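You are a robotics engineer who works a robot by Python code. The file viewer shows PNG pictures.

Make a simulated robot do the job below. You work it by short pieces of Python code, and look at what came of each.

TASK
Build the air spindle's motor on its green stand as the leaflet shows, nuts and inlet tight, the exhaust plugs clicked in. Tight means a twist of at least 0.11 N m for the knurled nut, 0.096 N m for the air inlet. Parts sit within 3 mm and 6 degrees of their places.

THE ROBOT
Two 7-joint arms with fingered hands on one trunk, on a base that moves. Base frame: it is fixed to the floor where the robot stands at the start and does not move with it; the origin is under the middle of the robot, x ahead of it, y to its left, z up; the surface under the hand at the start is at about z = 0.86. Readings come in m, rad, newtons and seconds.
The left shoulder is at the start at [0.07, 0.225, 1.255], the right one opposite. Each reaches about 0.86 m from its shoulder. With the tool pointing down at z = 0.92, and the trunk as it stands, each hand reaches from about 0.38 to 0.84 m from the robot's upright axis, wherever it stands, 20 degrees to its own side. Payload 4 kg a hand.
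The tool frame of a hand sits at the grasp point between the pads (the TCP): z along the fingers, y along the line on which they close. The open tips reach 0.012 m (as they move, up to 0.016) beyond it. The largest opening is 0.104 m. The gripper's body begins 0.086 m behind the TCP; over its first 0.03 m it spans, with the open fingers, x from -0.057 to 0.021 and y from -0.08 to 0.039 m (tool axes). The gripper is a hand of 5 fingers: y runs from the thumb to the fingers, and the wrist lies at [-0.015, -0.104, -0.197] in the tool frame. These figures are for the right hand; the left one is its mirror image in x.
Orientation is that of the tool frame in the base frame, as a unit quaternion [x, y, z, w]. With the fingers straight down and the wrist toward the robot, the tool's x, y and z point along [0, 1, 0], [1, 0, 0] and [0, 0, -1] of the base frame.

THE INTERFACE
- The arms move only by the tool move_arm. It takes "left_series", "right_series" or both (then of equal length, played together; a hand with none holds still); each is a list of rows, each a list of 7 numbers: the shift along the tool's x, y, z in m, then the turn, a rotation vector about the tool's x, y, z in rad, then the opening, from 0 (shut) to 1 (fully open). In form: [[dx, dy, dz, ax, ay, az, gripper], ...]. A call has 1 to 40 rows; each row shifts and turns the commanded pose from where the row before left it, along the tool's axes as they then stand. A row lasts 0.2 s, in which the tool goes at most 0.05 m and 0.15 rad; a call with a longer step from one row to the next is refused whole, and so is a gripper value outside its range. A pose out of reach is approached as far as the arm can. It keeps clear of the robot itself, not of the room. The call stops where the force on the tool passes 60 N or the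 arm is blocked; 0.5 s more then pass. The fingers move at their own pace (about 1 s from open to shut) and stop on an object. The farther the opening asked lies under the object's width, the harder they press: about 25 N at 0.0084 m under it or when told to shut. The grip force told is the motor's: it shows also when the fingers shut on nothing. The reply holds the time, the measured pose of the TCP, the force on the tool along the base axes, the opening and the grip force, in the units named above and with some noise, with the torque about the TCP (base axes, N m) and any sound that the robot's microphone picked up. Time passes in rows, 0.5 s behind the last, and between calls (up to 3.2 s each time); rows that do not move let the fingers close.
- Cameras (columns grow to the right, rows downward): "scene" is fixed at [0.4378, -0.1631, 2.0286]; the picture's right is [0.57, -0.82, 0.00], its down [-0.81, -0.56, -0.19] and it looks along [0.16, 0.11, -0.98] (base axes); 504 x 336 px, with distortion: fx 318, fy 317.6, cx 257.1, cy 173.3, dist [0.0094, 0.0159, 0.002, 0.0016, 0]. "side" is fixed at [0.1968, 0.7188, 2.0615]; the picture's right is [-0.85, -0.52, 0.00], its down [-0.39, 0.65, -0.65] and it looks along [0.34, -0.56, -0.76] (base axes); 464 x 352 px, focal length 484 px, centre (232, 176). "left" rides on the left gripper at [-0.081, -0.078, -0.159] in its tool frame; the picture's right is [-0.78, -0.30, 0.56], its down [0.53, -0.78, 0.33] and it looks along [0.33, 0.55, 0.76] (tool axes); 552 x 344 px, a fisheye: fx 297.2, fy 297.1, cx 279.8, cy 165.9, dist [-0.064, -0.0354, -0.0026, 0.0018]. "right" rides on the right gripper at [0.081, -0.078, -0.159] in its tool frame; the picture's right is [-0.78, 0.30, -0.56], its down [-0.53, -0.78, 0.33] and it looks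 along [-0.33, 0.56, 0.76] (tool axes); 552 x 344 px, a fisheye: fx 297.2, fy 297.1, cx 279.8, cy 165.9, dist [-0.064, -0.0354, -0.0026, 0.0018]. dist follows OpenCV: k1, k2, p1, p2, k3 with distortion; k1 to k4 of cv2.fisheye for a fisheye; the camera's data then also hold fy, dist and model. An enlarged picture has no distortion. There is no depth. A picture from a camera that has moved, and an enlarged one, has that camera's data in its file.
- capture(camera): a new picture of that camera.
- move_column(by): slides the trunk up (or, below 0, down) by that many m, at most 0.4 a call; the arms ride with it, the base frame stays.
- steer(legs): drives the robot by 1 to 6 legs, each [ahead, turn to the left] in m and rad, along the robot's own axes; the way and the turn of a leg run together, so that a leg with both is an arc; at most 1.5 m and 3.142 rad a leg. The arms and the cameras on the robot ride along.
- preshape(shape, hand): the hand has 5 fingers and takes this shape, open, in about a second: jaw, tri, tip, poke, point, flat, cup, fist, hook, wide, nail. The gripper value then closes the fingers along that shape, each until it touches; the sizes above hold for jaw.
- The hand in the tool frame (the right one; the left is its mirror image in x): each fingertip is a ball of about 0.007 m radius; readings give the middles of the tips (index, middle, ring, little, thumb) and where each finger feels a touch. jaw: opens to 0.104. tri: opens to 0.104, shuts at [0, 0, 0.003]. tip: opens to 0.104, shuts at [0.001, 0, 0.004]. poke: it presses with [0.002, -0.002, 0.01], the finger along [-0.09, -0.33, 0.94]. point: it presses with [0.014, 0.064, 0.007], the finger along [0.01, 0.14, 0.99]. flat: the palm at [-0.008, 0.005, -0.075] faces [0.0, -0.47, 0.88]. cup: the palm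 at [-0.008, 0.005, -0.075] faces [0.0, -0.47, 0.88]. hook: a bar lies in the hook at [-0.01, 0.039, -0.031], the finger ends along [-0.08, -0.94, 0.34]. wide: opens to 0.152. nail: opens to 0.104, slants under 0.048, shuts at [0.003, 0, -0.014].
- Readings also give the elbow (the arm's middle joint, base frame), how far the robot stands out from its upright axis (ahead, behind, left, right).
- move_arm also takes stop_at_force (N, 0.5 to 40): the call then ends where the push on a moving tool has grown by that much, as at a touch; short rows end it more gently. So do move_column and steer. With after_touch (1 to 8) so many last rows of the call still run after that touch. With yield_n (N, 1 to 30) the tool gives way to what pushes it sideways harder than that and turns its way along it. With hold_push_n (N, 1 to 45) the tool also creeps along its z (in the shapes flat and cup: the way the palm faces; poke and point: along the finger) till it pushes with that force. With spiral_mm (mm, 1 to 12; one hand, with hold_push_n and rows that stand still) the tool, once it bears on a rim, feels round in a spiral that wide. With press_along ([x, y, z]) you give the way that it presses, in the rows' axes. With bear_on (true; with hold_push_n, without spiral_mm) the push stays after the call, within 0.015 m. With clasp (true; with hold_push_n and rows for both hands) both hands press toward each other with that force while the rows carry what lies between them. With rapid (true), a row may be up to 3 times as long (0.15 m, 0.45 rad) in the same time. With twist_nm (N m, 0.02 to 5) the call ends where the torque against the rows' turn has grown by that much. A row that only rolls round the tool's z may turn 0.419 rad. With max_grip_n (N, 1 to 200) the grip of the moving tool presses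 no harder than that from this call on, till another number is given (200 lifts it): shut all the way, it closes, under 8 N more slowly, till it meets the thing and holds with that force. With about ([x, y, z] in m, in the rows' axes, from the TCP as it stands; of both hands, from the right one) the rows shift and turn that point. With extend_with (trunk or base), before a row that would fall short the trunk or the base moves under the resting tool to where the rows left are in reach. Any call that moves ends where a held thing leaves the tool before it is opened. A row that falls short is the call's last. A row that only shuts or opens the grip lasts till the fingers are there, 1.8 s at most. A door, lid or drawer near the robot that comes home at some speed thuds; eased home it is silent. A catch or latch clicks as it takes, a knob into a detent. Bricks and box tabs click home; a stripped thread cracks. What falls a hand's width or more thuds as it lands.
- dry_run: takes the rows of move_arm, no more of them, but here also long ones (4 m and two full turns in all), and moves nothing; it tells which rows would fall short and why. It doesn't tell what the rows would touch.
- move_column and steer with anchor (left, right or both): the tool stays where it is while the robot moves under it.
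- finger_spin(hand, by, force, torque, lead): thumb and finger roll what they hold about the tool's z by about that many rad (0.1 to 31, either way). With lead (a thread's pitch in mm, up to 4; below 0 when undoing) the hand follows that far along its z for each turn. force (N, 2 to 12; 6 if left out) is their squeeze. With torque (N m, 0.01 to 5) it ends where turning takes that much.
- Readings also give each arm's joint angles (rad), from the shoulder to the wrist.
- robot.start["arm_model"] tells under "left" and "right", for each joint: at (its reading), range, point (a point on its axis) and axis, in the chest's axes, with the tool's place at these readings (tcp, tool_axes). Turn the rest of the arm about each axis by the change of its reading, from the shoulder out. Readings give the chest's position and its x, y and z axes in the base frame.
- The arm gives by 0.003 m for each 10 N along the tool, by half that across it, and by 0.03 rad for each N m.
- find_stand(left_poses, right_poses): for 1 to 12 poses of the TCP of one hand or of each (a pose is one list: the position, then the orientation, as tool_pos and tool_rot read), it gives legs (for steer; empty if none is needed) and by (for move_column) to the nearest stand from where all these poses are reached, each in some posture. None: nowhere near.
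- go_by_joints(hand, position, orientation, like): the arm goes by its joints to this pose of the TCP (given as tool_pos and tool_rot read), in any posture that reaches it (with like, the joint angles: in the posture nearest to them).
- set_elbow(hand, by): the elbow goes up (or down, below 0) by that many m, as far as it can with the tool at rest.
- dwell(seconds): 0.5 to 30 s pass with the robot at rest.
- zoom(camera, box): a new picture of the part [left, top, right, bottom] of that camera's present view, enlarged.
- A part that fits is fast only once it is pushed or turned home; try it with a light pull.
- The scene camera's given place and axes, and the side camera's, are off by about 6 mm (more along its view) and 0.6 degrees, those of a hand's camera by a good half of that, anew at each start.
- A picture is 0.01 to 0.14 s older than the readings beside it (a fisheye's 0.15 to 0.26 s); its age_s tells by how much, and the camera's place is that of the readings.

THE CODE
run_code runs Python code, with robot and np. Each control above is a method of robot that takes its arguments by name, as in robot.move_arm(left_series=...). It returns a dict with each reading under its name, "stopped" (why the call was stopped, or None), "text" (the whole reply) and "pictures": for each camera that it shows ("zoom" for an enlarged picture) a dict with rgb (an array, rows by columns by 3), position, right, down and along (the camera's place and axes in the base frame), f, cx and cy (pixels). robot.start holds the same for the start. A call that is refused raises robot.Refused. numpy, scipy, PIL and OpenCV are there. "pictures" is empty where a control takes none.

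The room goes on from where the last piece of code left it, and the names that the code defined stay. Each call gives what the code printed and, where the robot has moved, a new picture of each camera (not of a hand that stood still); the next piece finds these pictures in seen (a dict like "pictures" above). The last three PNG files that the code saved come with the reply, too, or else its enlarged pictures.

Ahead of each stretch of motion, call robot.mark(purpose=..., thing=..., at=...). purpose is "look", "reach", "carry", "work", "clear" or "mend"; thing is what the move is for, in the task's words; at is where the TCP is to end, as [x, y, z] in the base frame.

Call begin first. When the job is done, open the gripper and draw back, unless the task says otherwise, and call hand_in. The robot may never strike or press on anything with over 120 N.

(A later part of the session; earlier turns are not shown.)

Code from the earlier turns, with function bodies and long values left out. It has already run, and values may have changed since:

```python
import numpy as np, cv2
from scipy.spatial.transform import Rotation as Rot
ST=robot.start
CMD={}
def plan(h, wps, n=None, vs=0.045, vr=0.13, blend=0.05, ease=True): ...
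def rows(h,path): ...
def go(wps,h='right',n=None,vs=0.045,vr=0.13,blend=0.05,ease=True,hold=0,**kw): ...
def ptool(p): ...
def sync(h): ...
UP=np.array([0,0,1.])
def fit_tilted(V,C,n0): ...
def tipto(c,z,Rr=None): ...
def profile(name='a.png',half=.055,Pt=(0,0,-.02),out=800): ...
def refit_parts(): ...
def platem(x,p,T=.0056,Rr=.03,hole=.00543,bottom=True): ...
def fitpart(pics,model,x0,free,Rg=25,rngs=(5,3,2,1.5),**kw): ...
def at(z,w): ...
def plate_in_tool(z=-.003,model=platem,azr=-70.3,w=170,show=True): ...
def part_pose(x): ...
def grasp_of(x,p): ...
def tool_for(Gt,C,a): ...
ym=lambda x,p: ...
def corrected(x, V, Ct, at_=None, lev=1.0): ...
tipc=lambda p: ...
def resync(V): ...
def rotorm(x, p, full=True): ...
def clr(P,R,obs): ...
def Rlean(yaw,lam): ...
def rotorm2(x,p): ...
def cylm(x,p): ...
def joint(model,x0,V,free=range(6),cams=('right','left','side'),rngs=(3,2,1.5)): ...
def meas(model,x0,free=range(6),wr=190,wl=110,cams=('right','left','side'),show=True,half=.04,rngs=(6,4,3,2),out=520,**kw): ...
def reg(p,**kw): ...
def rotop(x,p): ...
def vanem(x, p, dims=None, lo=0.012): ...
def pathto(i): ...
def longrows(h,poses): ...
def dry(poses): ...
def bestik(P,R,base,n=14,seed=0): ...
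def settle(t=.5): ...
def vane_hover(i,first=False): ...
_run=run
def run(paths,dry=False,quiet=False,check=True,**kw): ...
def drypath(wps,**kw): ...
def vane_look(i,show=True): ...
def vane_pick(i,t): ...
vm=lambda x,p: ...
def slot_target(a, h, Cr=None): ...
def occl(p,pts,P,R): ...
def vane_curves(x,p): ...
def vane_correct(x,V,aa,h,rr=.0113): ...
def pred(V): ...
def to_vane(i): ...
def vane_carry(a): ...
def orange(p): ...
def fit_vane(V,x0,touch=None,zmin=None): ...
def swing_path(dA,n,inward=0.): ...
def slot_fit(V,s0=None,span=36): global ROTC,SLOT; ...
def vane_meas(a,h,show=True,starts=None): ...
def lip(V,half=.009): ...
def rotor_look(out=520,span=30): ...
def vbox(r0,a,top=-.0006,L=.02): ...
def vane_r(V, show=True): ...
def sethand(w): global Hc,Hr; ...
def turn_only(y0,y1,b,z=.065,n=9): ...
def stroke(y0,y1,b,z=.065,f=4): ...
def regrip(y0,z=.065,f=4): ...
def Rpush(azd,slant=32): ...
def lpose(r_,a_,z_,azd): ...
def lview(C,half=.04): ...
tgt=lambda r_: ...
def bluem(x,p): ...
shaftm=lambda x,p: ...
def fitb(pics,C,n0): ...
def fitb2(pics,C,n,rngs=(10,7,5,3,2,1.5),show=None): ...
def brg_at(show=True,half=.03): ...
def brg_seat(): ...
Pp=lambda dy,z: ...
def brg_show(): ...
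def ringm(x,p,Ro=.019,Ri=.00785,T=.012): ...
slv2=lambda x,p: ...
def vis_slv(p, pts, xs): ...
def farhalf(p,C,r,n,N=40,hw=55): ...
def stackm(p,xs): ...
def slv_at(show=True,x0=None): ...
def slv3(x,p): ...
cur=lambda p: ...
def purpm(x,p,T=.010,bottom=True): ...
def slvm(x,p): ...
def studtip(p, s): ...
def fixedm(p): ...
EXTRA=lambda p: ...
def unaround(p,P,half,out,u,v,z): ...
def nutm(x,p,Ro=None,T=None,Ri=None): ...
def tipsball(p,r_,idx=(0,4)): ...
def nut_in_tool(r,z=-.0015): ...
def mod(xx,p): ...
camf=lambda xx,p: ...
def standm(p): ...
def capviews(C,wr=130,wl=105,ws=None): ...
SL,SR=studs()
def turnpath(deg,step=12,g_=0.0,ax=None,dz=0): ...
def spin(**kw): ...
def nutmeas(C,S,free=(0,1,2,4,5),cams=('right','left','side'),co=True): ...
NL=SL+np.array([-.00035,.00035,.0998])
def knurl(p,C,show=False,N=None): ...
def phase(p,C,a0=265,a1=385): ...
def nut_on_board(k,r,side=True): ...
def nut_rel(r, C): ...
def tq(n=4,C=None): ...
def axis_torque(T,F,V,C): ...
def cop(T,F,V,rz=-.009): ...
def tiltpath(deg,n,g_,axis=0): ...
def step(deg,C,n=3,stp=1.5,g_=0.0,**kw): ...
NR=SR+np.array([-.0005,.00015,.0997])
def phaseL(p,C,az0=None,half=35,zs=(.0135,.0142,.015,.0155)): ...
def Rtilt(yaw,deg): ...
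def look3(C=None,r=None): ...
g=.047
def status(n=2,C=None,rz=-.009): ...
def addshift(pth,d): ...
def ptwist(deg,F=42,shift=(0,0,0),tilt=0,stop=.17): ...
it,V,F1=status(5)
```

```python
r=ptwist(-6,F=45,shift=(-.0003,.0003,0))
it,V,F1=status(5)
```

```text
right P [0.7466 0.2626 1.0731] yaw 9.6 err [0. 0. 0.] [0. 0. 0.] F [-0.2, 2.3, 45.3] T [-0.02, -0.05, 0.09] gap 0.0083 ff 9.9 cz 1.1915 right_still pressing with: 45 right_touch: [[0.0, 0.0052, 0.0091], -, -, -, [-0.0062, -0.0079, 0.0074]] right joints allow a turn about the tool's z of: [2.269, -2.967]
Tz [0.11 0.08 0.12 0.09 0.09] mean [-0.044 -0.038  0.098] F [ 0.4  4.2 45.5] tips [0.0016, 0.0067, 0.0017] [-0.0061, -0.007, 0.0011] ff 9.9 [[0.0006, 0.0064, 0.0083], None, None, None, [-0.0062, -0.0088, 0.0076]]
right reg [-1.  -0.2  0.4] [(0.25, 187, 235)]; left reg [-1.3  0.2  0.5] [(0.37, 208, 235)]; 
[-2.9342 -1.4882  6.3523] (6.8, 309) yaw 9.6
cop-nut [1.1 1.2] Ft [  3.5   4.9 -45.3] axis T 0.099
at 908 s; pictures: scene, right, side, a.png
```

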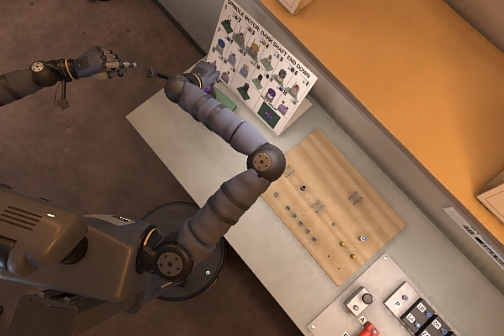

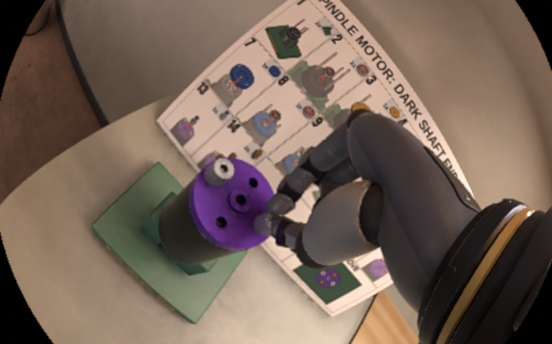

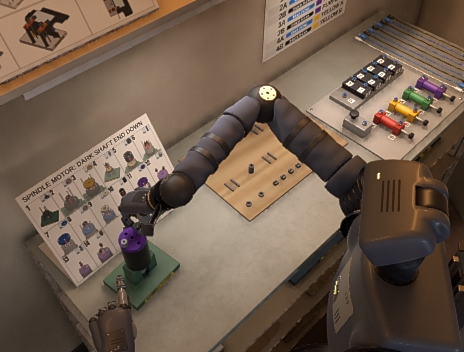

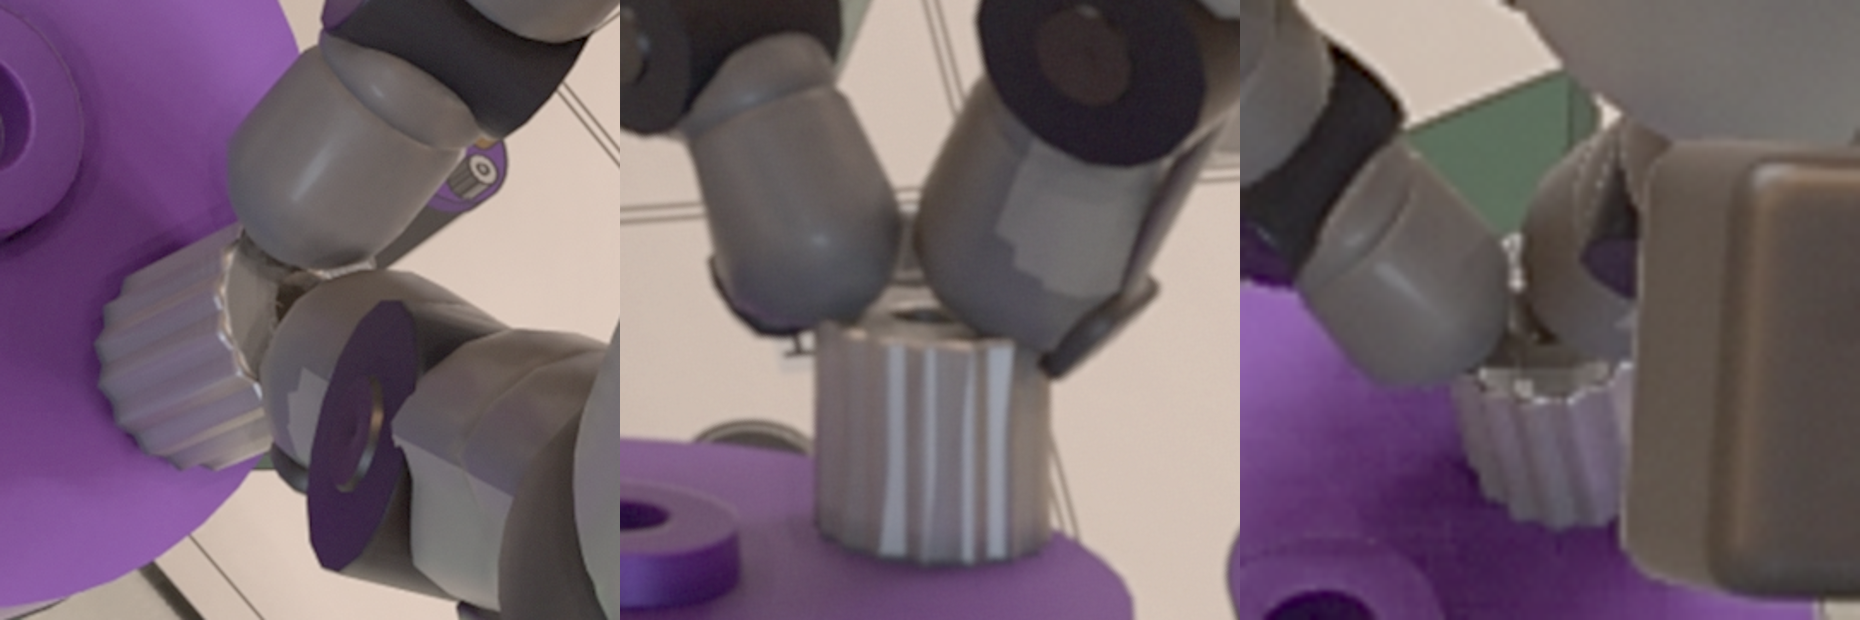

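```python
P0,R0=CMD['right']; g=.079
r=run({'right':addshift([(P0,R0,g)]*4,(0,.0012,0))},hold_push_n=42,bear_on=True,check=False)
it,V,F1=status(4)
```

```text
right P [0.7471 0.2605 1.0733] yaw 9.5 err [0. 0. 0.] [-0.23 -0.1  -0.17] F [0.1, 1.7, 44.5] T [-0.11, 0.03, 0.17] gap 0.007 ff 0.1 cz 1.1915 right_still pressing with: 42 right_touch: [[0.0015, 0.0056, 0.0087], -, -, -, [-0.0051, -0.0082, 0.0079]] right joints allow a turn about the tool's z of: [2.269, -2.967]
Tz [0.16 0.11 0.09 0.  ] mean [-0.01  0.21  0.09] F [-0.1 -5.8 44.2] tips [0.0022, 0.007, 0.0034] [-0.0005, -0.0072, 0.0001] ff 10.6 [[0.0013, 0.0072, 0.0079], None, None, None, [-0.0012, -0.0071, 0.0077]]
right reg [-1.8 -0.2 -0.1] [(0.35, 190, 241)]; left reg [-3.5 -0.   0.4] [(0.3, 202, 237)]; 
[-0.4462  0.4102  5.8348] (18.9, 395) yaw 9.2
cop-nut [ 2.3 -5.6] Ft [ -6.4   2.2 -44. ] axis T 0.095
at 912 s; pictures: scene, side, a.png
```

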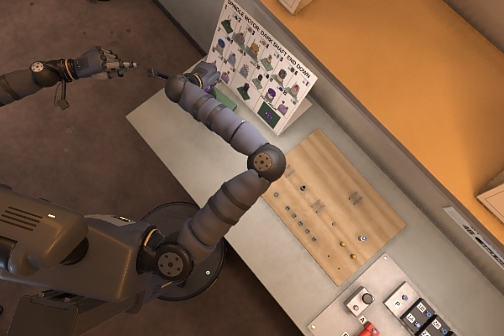

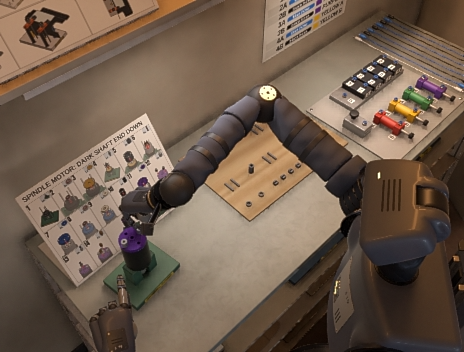

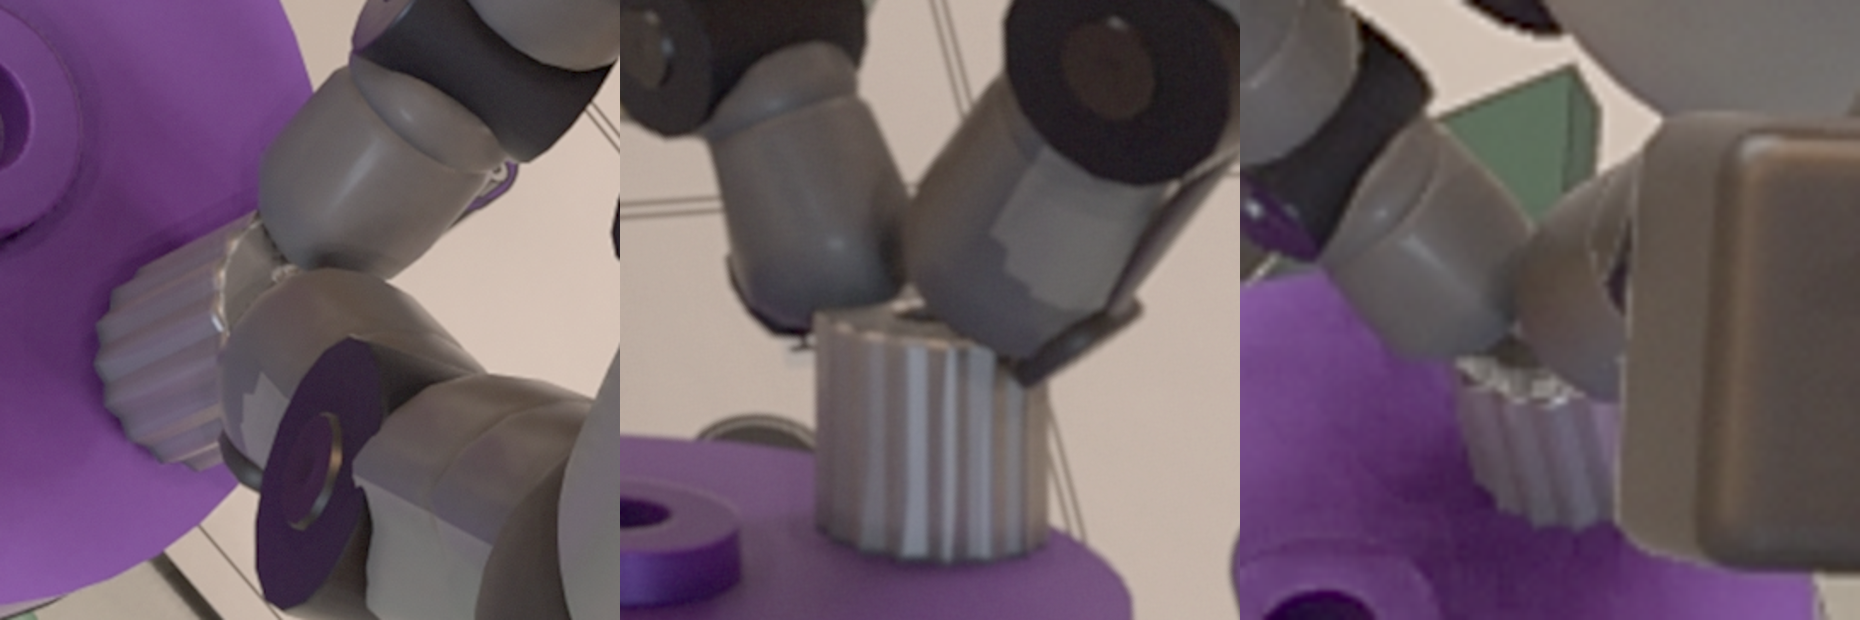

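```python
import inspect
it,V=look3(NR)
print(ptool(V['right']), CMD['right'][0], ST['right_tool_pos'], ST['right_force'])
print(NR,NL,SL,SR)
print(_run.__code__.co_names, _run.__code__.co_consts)
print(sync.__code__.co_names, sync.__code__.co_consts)
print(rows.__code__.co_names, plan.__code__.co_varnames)
```

```text
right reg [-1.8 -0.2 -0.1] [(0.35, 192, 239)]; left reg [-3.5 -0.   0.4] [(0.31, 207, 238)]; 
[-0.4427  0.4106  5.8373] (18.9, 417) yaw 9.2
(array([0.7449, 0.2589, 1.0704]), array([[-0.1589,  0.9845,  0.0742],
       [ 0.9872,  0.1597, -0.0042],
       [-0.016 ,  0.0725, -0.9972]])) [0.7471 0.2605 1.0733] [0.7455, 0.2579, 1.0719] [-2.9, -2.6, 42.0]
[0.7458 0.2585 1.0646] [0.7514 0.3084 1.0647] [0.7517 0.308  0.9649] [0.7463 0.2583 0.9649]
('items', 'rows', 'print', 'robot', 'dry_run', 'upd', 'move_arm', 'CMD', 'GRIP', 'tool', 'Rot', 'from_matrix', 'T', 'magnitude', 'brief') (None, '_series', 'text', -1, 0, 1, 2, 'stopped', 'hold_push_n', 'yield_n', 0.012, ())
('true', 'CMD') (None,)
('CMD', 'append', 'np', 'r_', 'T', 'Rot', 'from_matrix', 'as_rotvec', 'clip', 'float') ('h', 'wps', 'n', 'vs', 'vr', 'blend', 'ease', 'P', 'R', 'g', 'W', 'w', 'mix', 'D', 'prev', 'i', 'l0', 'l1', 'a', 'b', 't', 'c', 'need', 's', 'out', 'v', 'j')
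at 912 s; pictures: a.png
```

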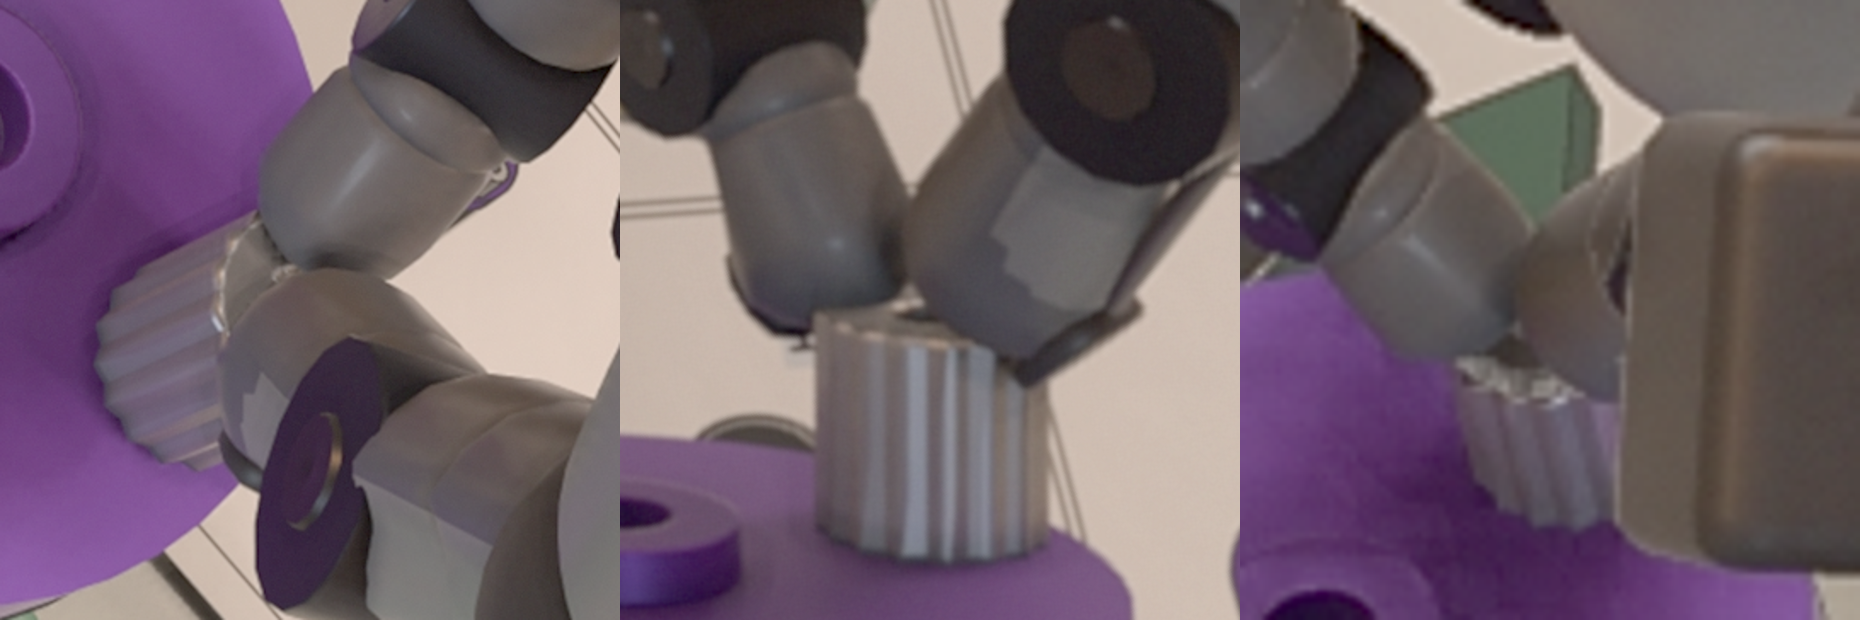

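```python
robot.mark(purpose='clear',thing='knurled nut',at=[0.745,0.259,1.085])
P,R=CMD['right']
pth=[(P+UP*z,R,g) for z in (.005,.011,.017,.023,.029,.034,.038,.040,.040)]
r=run({'right':pth},check=False)
it,V=look3(NR); print(ptool(V['right'])[0], r['right_force'])
```

```text
right P [0.7494 0.2547 1.0812] yaw 9.0 err [0. 0. 0.] [0. 0. 0.] F [1.1, -0.4, 1.0] T [-0.01, -0.02, 0.03] gap 0.0067 ff 0.1 cz 1.1912 right joints allow a turn about the tool's z of: [2.094, -2.793] stopped in row 8 (right hand): the held thing left the tool; the commanded pose is now the measured one
right reg [-1.6  0.9  3.4] [(0.26, 200, 245)]; left reg [-2.4  0.6  0.8] [(0.32, 199, 240)]; 
[ 2.4961 -3.8931 17.8509] (18.8, 416) yaw 9.2
[0.7491 0.257  1.0827] [1.1, -0.4, 1.0]
at 914 s; pictures: scene, right, left, side, a.png
```

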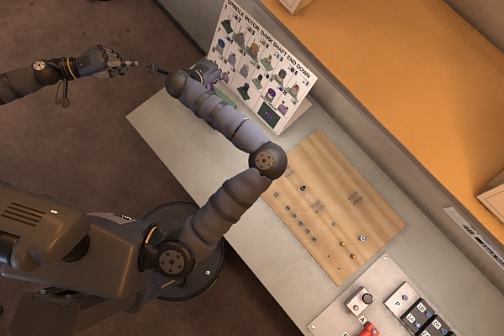

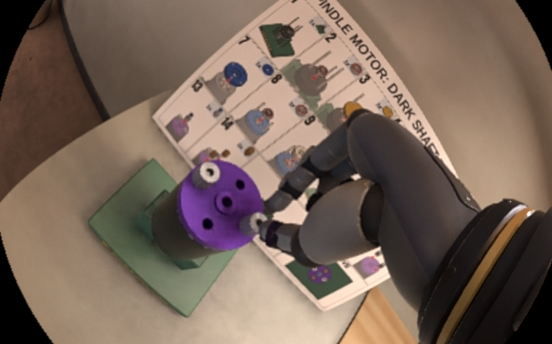

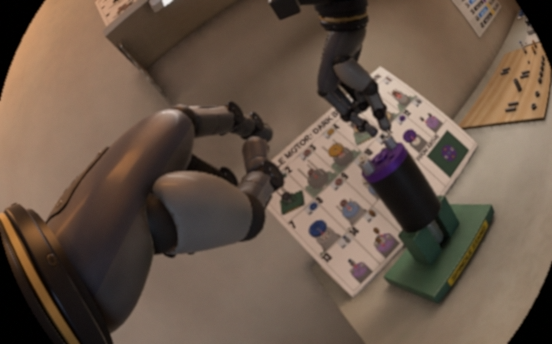

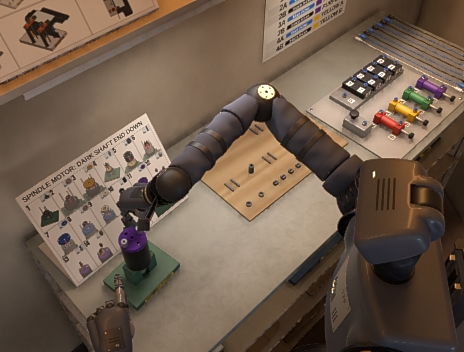

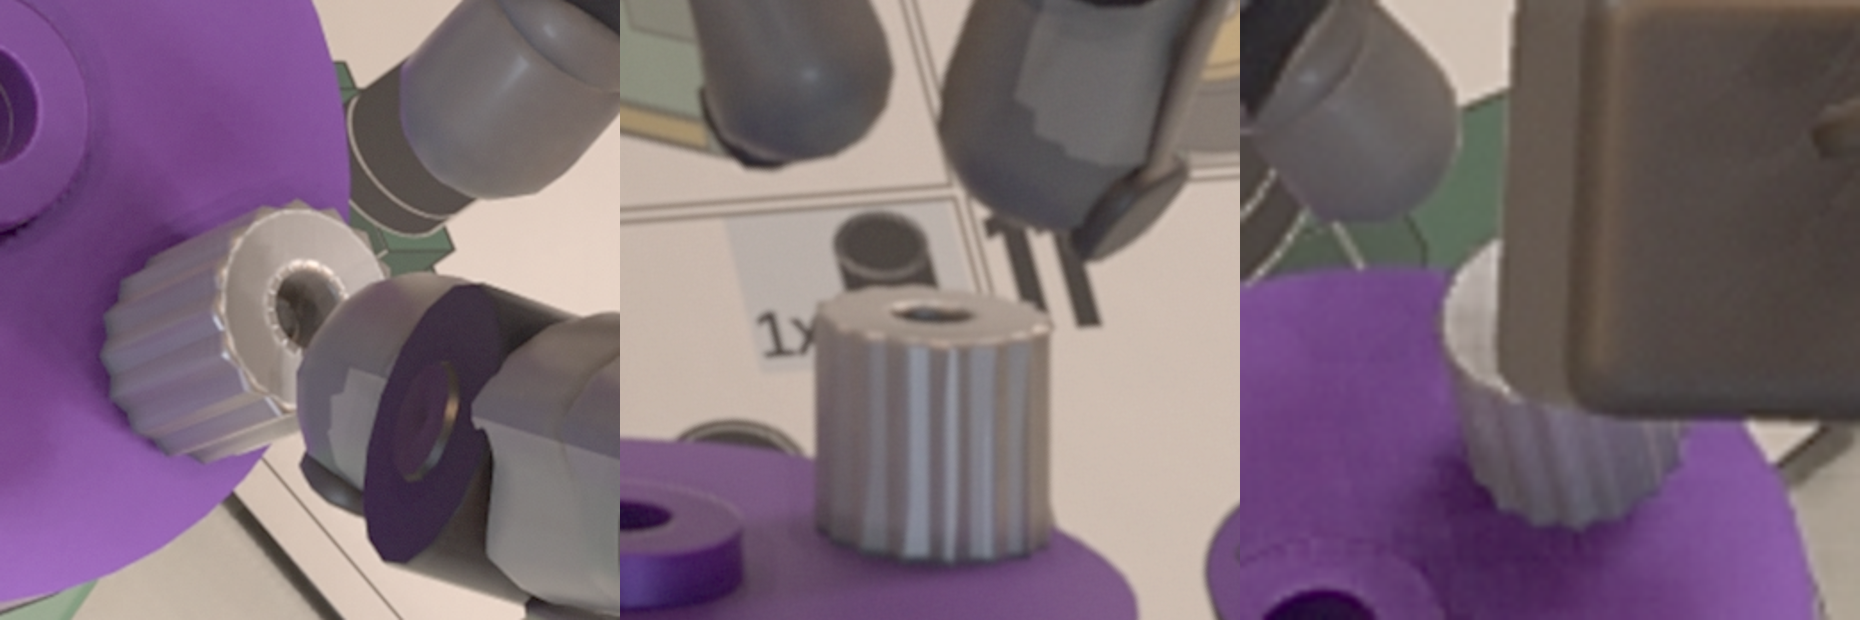

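```python
CMD['right']=ptool(V['right'])
g=0.047
Rt=Rtilt(55,-3.5); Pt=NL-Rt@np.array([.0005,-.0014,.0155])
robot.mark(purpose='reach',thing='left knurled nut',at=[float(v) for v in Pt])
Pm=(CMD['right'][0]+Pt)/2+UP*.005
r=go([(Pm,Rtilt(32,-3.8),0.06),(Pt,Rt,g)],vs=.012,vr=.10,hold=3)
it,V=look3(NL); print(ptool(V['right'])[0]-Pt, r['right_force'], r['right_fingertips'])
```

```text
right P [0.7535 0.309  1.0788] yaw 54.8 err [ 1.5  0.5 -1.5] [ 0.1  -0.01 -0.16] F [0.2, -0.4, 0.9] T [0.02, -0.02, -0.03] gap 0.0042 ff 0.1 cz 1.191 right_mean force: [-0.18, 0.33, -0.04] right joints allow a turn about the tool's z of: [2.618, -1.745]
right reg [-1.2 -0.  -0.3] [(0.27, 184, 233)]; left reg [-2.1 -0.1  1.3] [(0.33, 194, 230)]; 
[ 0.877  -1.8284 12.0113] (2.9, 263) yaw 54.9
[ 0.0007  0.0003 -0.0035] [0.2, -0.4, 0.9] [[0.0006, 0.0097, 0.0042], [-0.0087, -0.0044, -0.047], [-0.0256, -0.0072, -0.0568], [-0.0361, -0.008, -0.0622], [0.0004, -0.0114, 0.0038]]
at 917 s; pictures: scene, right, side, a.png
```

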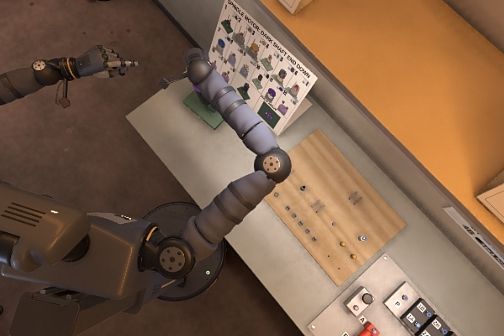

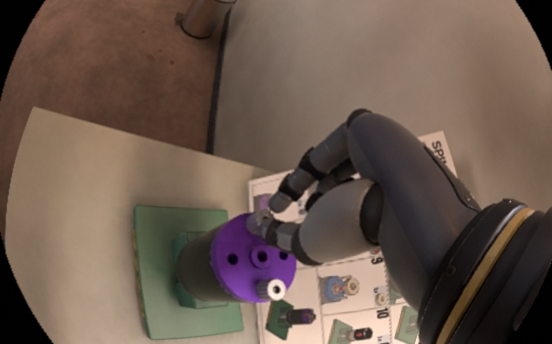

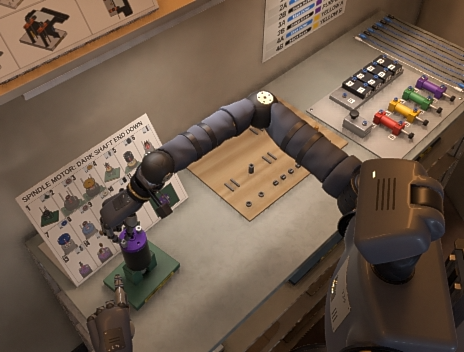

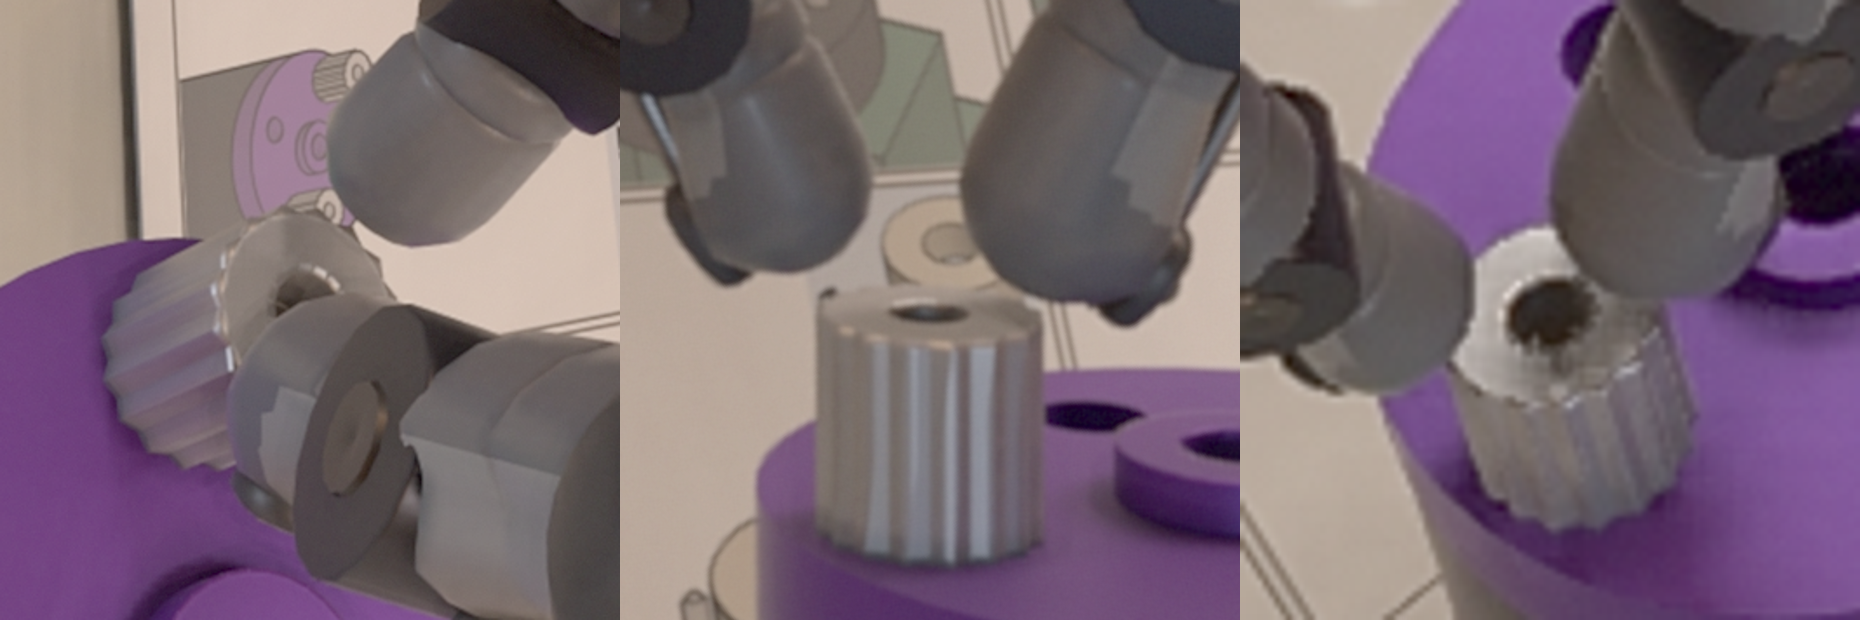

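```python
robot.mark(purpose='work',thing='left knurled nut',at=[float(v) for v in NL+UP*.007])
P,R=CMD['right']; d=R@np.array([.0004,-.0004,0])
pth=[(P+d*min(1,(i+1)/2)-UP*.0008*(i+1),R,g) for i in range(7)]
r=run({'right':pth},stop_at_force=3,check=False)
P,R=CMD['right']
r=run({'right':[(P,R,g)]*8},hold_push_n=12,bear_on=True,check=False)
it,V,F1=status(2,NL)
```

```text
right P [0.7521 0.3068 1.074 ] yaw 54.8 err [0. 0. 0.] [ 0.1  -0.01 -0.16] F [0.1, 0.1, 1.5] T [-0.02, -0.02, 0.0] gap 0.0053 ff 0.0 cz 1.191 right_touch: [[0.0006, 0.008, 0.0097], -, -, -, [0.0, -0.0081, 0.009]] right joints allow a turn about the tool's z of: [2.618, -1.745] stopped in row 7 (right hand): the force on the tool changed by as much as was asked; the commanded pose now lies on the row's line, as far along as the tool got
right P [0.7529 0.3078 1.0731] yaw 54.8 err [0. 0. 0.] [0. 0. 0.] F [-0.3, -2.3, 12.0] T [-0.05, -0.03, -0.01] gap 0.007 ff 7.5 cz 1.1922 right_mean force: [0.12, -1.34, 9.62] right_still pressing with: 12 right_touch: [[0.0009, 0.0065, 0.0086], -, -, -, [-0.0007, -0.0069, 0.0075]] right joints allow a turn about the tool's z of: [2.618, -1.745]
Tz [ 0.   -0.02] mean [-0.035  0.03  -0.01 ] F [-0.4 -1.4 11.6] tips [0.0018, 0.0073, 0.0031] [0.0, -0.0072, 0.0014] ff 7.2 [[0.0008, 0.0065, 0.009], None, None, None, [0.0005, -0.0065, 0.0076]]
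right reg [-1.4  2.2  0.6] [(0.28, 168, 217)]; left reg [-2.8 -0.3  1. ] [(0.33, 199, 234)]; 
[ 0.0776 -0.4824  7.2416] (2.4, 235) yaw 54.9
cop-nut [ 0.8 -3. ] Ft [ -0.6  -0.6 -11.7] axis T -0.010
at 922 s; pictures: scene, right, side, a.png
```

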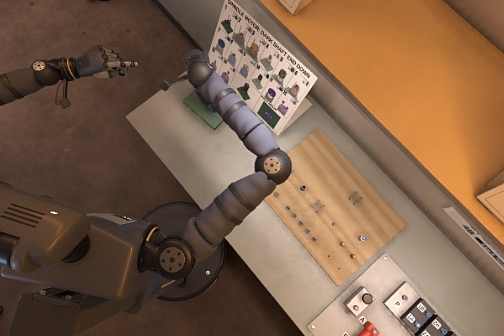

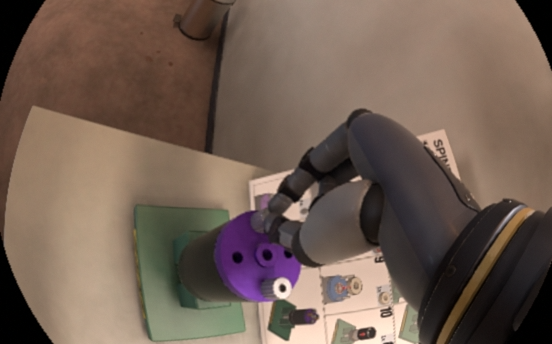

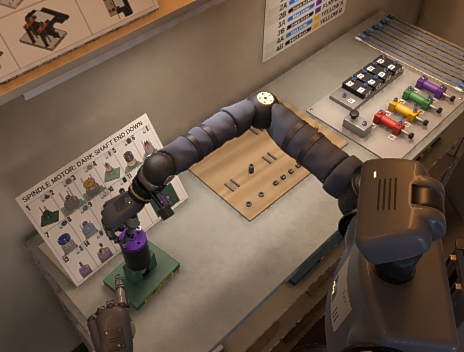

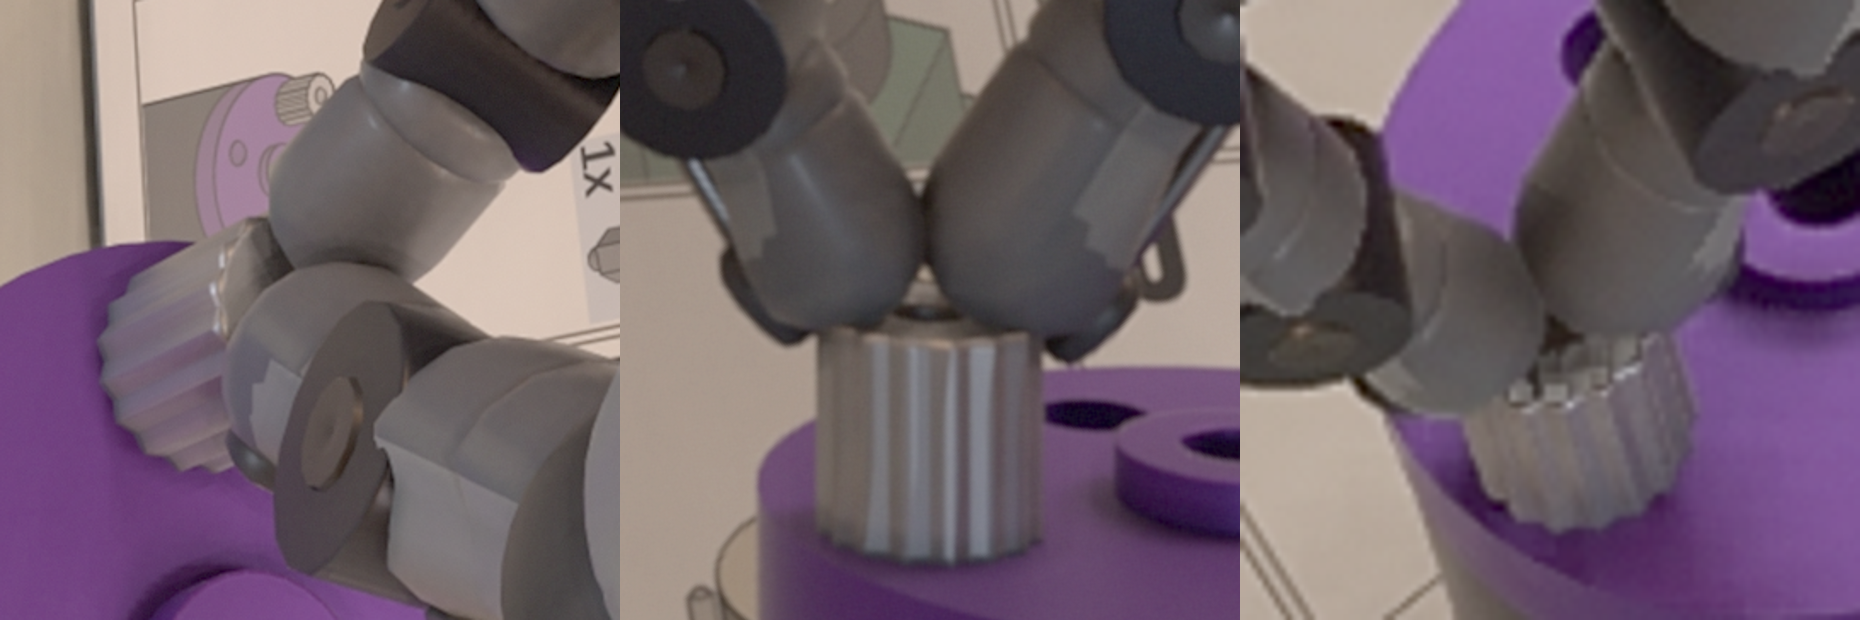

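```python
P,R=CMD['right']
r=run({'right':[(P,R,g)]*8},hold_push_n=28,bear_on=True,check=False)
it,V,F1=status(2,NL)
```

```text
right P [0.7517 0.308  1.0733] yaw 54.7 err [0. 0. 0.] [ 0.34 -0.46 -0.15] F [-0.5, -4.2, 26.7] T [-0.08, 0.02, -0.04] gap 0.0073 ff 5.0 cz 1.1903 right_mean force: [-0.37, -4.45, 25.06] right_still pressing with: 28 right_touch: [[0.0011, 0.0074, 0.0085], -, -, -, [-0.0011, -0.0069, 0.0083]] right joints allow a turn about the tool's z of: [2.618, -1.745]
Tz [-0.06 -0.02] mean [-0.055  0.035 -0.04 ] F [ 0.2 -4.8 28.1] tips [0.0014, 0.0063, 0.0029] [-0.001, -0.0074, 0.0011] ff 6.2 [[0.0013, 0.0058, 0.0088], None, None, None, [-0.0013, -0.0069, 0.0075]]
right reg [-0.8  0.4  0.1] [(0.26, 171, 216)]; left reg [-3.1  0.1  1.1] [(0.33, 207, 237)]; 
[-0.3137 -0.3397  7.4001] (2.7, 251) yaw 54.7
cop-nut [ 1.2 -1.5] Ft [ -3.1  -1.5 -28.3] axis T -0.038
at 925 s; pictures: scene, side, a.png
```

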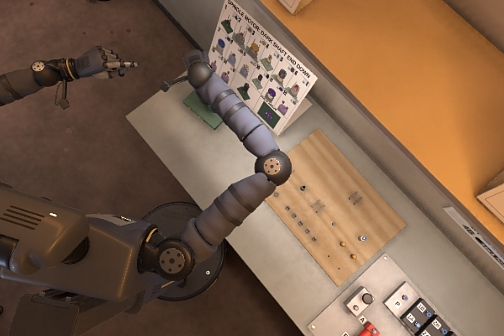

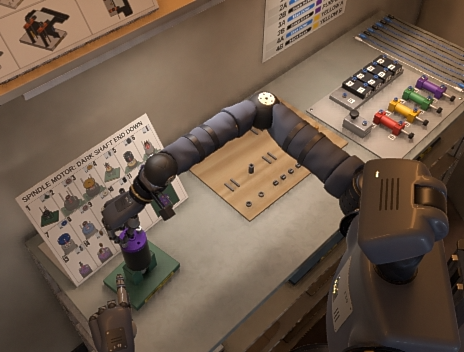

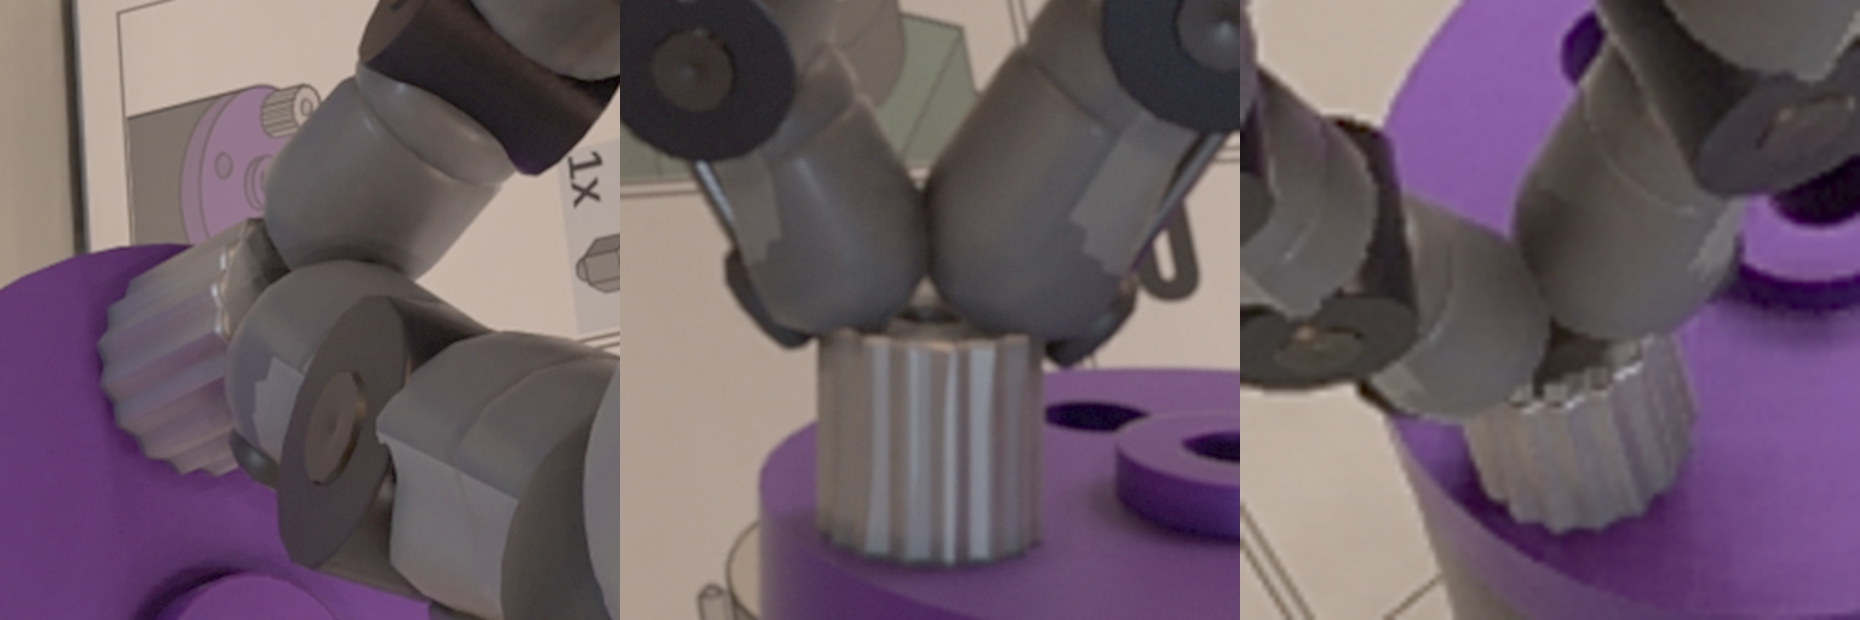

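```python
pth=addshift(tiltpath(0.8,4,g),[0,-.0042,0]); pth+= [pth[-1]]*3
r=run({'right':pth},hold_push_n=42,bear_on=True,check=False)
it,V,F1=status(2,NL)
```

```text
right P [0.7516 0.3077 1.0732] yaw 54.7 err [0. 0. 0.] [0. 0. 0.] F [1.1, -0.5, 42.7] T [0.11, -0.08, 0.01] gap 0.0066 ff 7.7 cz 1.1913 right_mean force: [1.05, -2.2, 41.65] right_still pressing with: 42 right_touch: [[0.0001, 0.0078, 0.0092], -, -, -, [-0.0006, -0.0072, 0.0079]] right joints allow a turn about the tool's z of: [2.793, -1.745]
Tz [ 0.01 -0.02] mean [ 0.05  -0.02  -0.005] F [-0.2 -1.9 42.2] tips [0.0014, 0.0063, 0.0029] [-0.0012, -0.0065, 0.0007] ff 10.4 [[0.0006, 0.0074, 0.0087], None, None, None, [0.0006, -0.0068, 0.0083]]
right reg [-0.7 -0.1 -1.5] [(0.28, 171, 215)]; left reg [-2.4  1.3  1.1] [(0.29, 196, 232)]; 
[-0.283  -0.0206  6.9513] (3.4, 263) yaw 54.7
cop-nut [0.8 0.8] Ft [ -1.    2.  -42.2] axis T -0.004
at 928 s; pictures: scene, side, a.png
```

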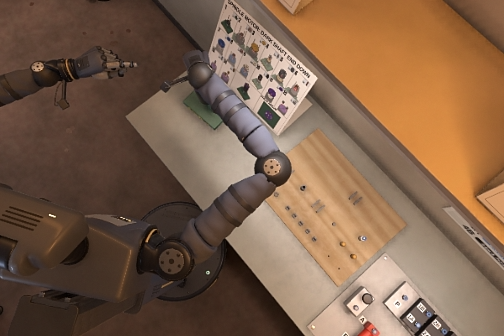

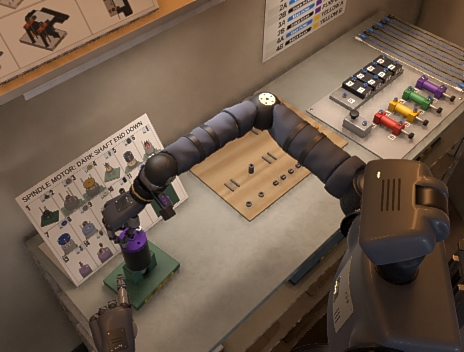

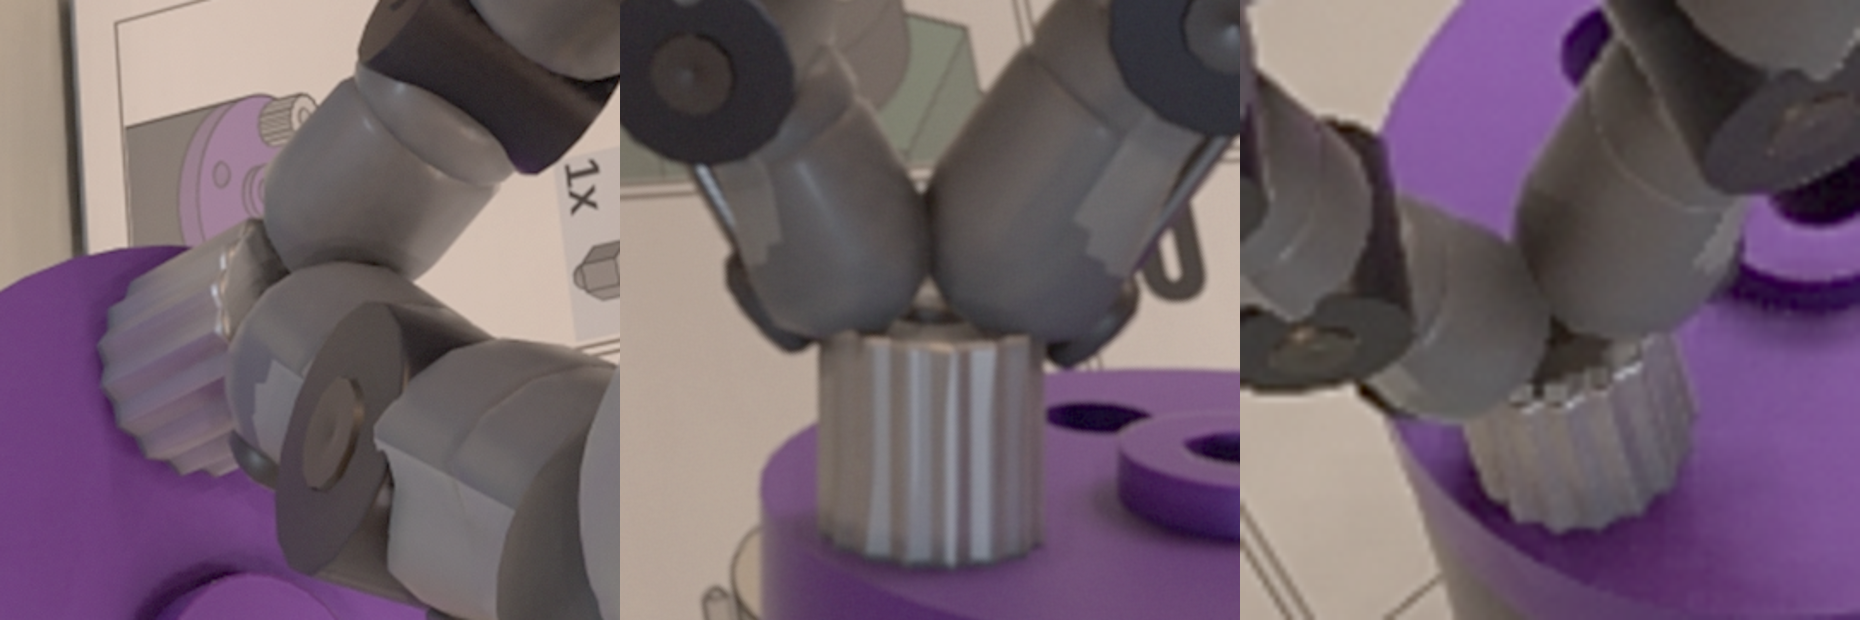

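```python
r=ptwist(-22,42,shift=(0,-.0005,0))
it,V,F1=status(3,NL)
```

```text
right P [0.7501 0.3094 1.072 ] yaw 33.5 err [0. 0. 0.] [0. 0. 0.] F [-0.3, 2.7, 42.2] T [0.08, -0.08, 0.11] gap 0.0078 ff 7.9 cz 1.1917 right_still pressing with: 42 right_touch: [[-0.0005, 0.0065, 0.009], -, -, -, [-0.0044, -0.0078, 0.0087]] right joints allow a turn about the tool's z of: [2.269, -2.269]
Tz [0.16 0.12 0.07] mean [ 0.04  -0.093  0.117] F [ 0.   2.8 42.6] tips [0.002, 0.0059, 0.0029] [-0.0032, -0.0057, 0.0008] ff 5.7 [[-0.0001, 0.0056, 0.0088], None, None, None, [-0.0038, -0.0081, 0.0083]]
right reg [-1.3  0.2  0.5] [(0.29, 163, 199)]; left reg [-2.4  0.4  1.9] [(0.41, 191, 239)]; 
[-1.8137 -0.649   7.0559] (1.1, 280) yaw 33.3
cop-nut [1.  1.8] Ft [  2.    5.4 -42.3] axis T 0.114
at 934 s; pictures: scene, right, side, a.png
```

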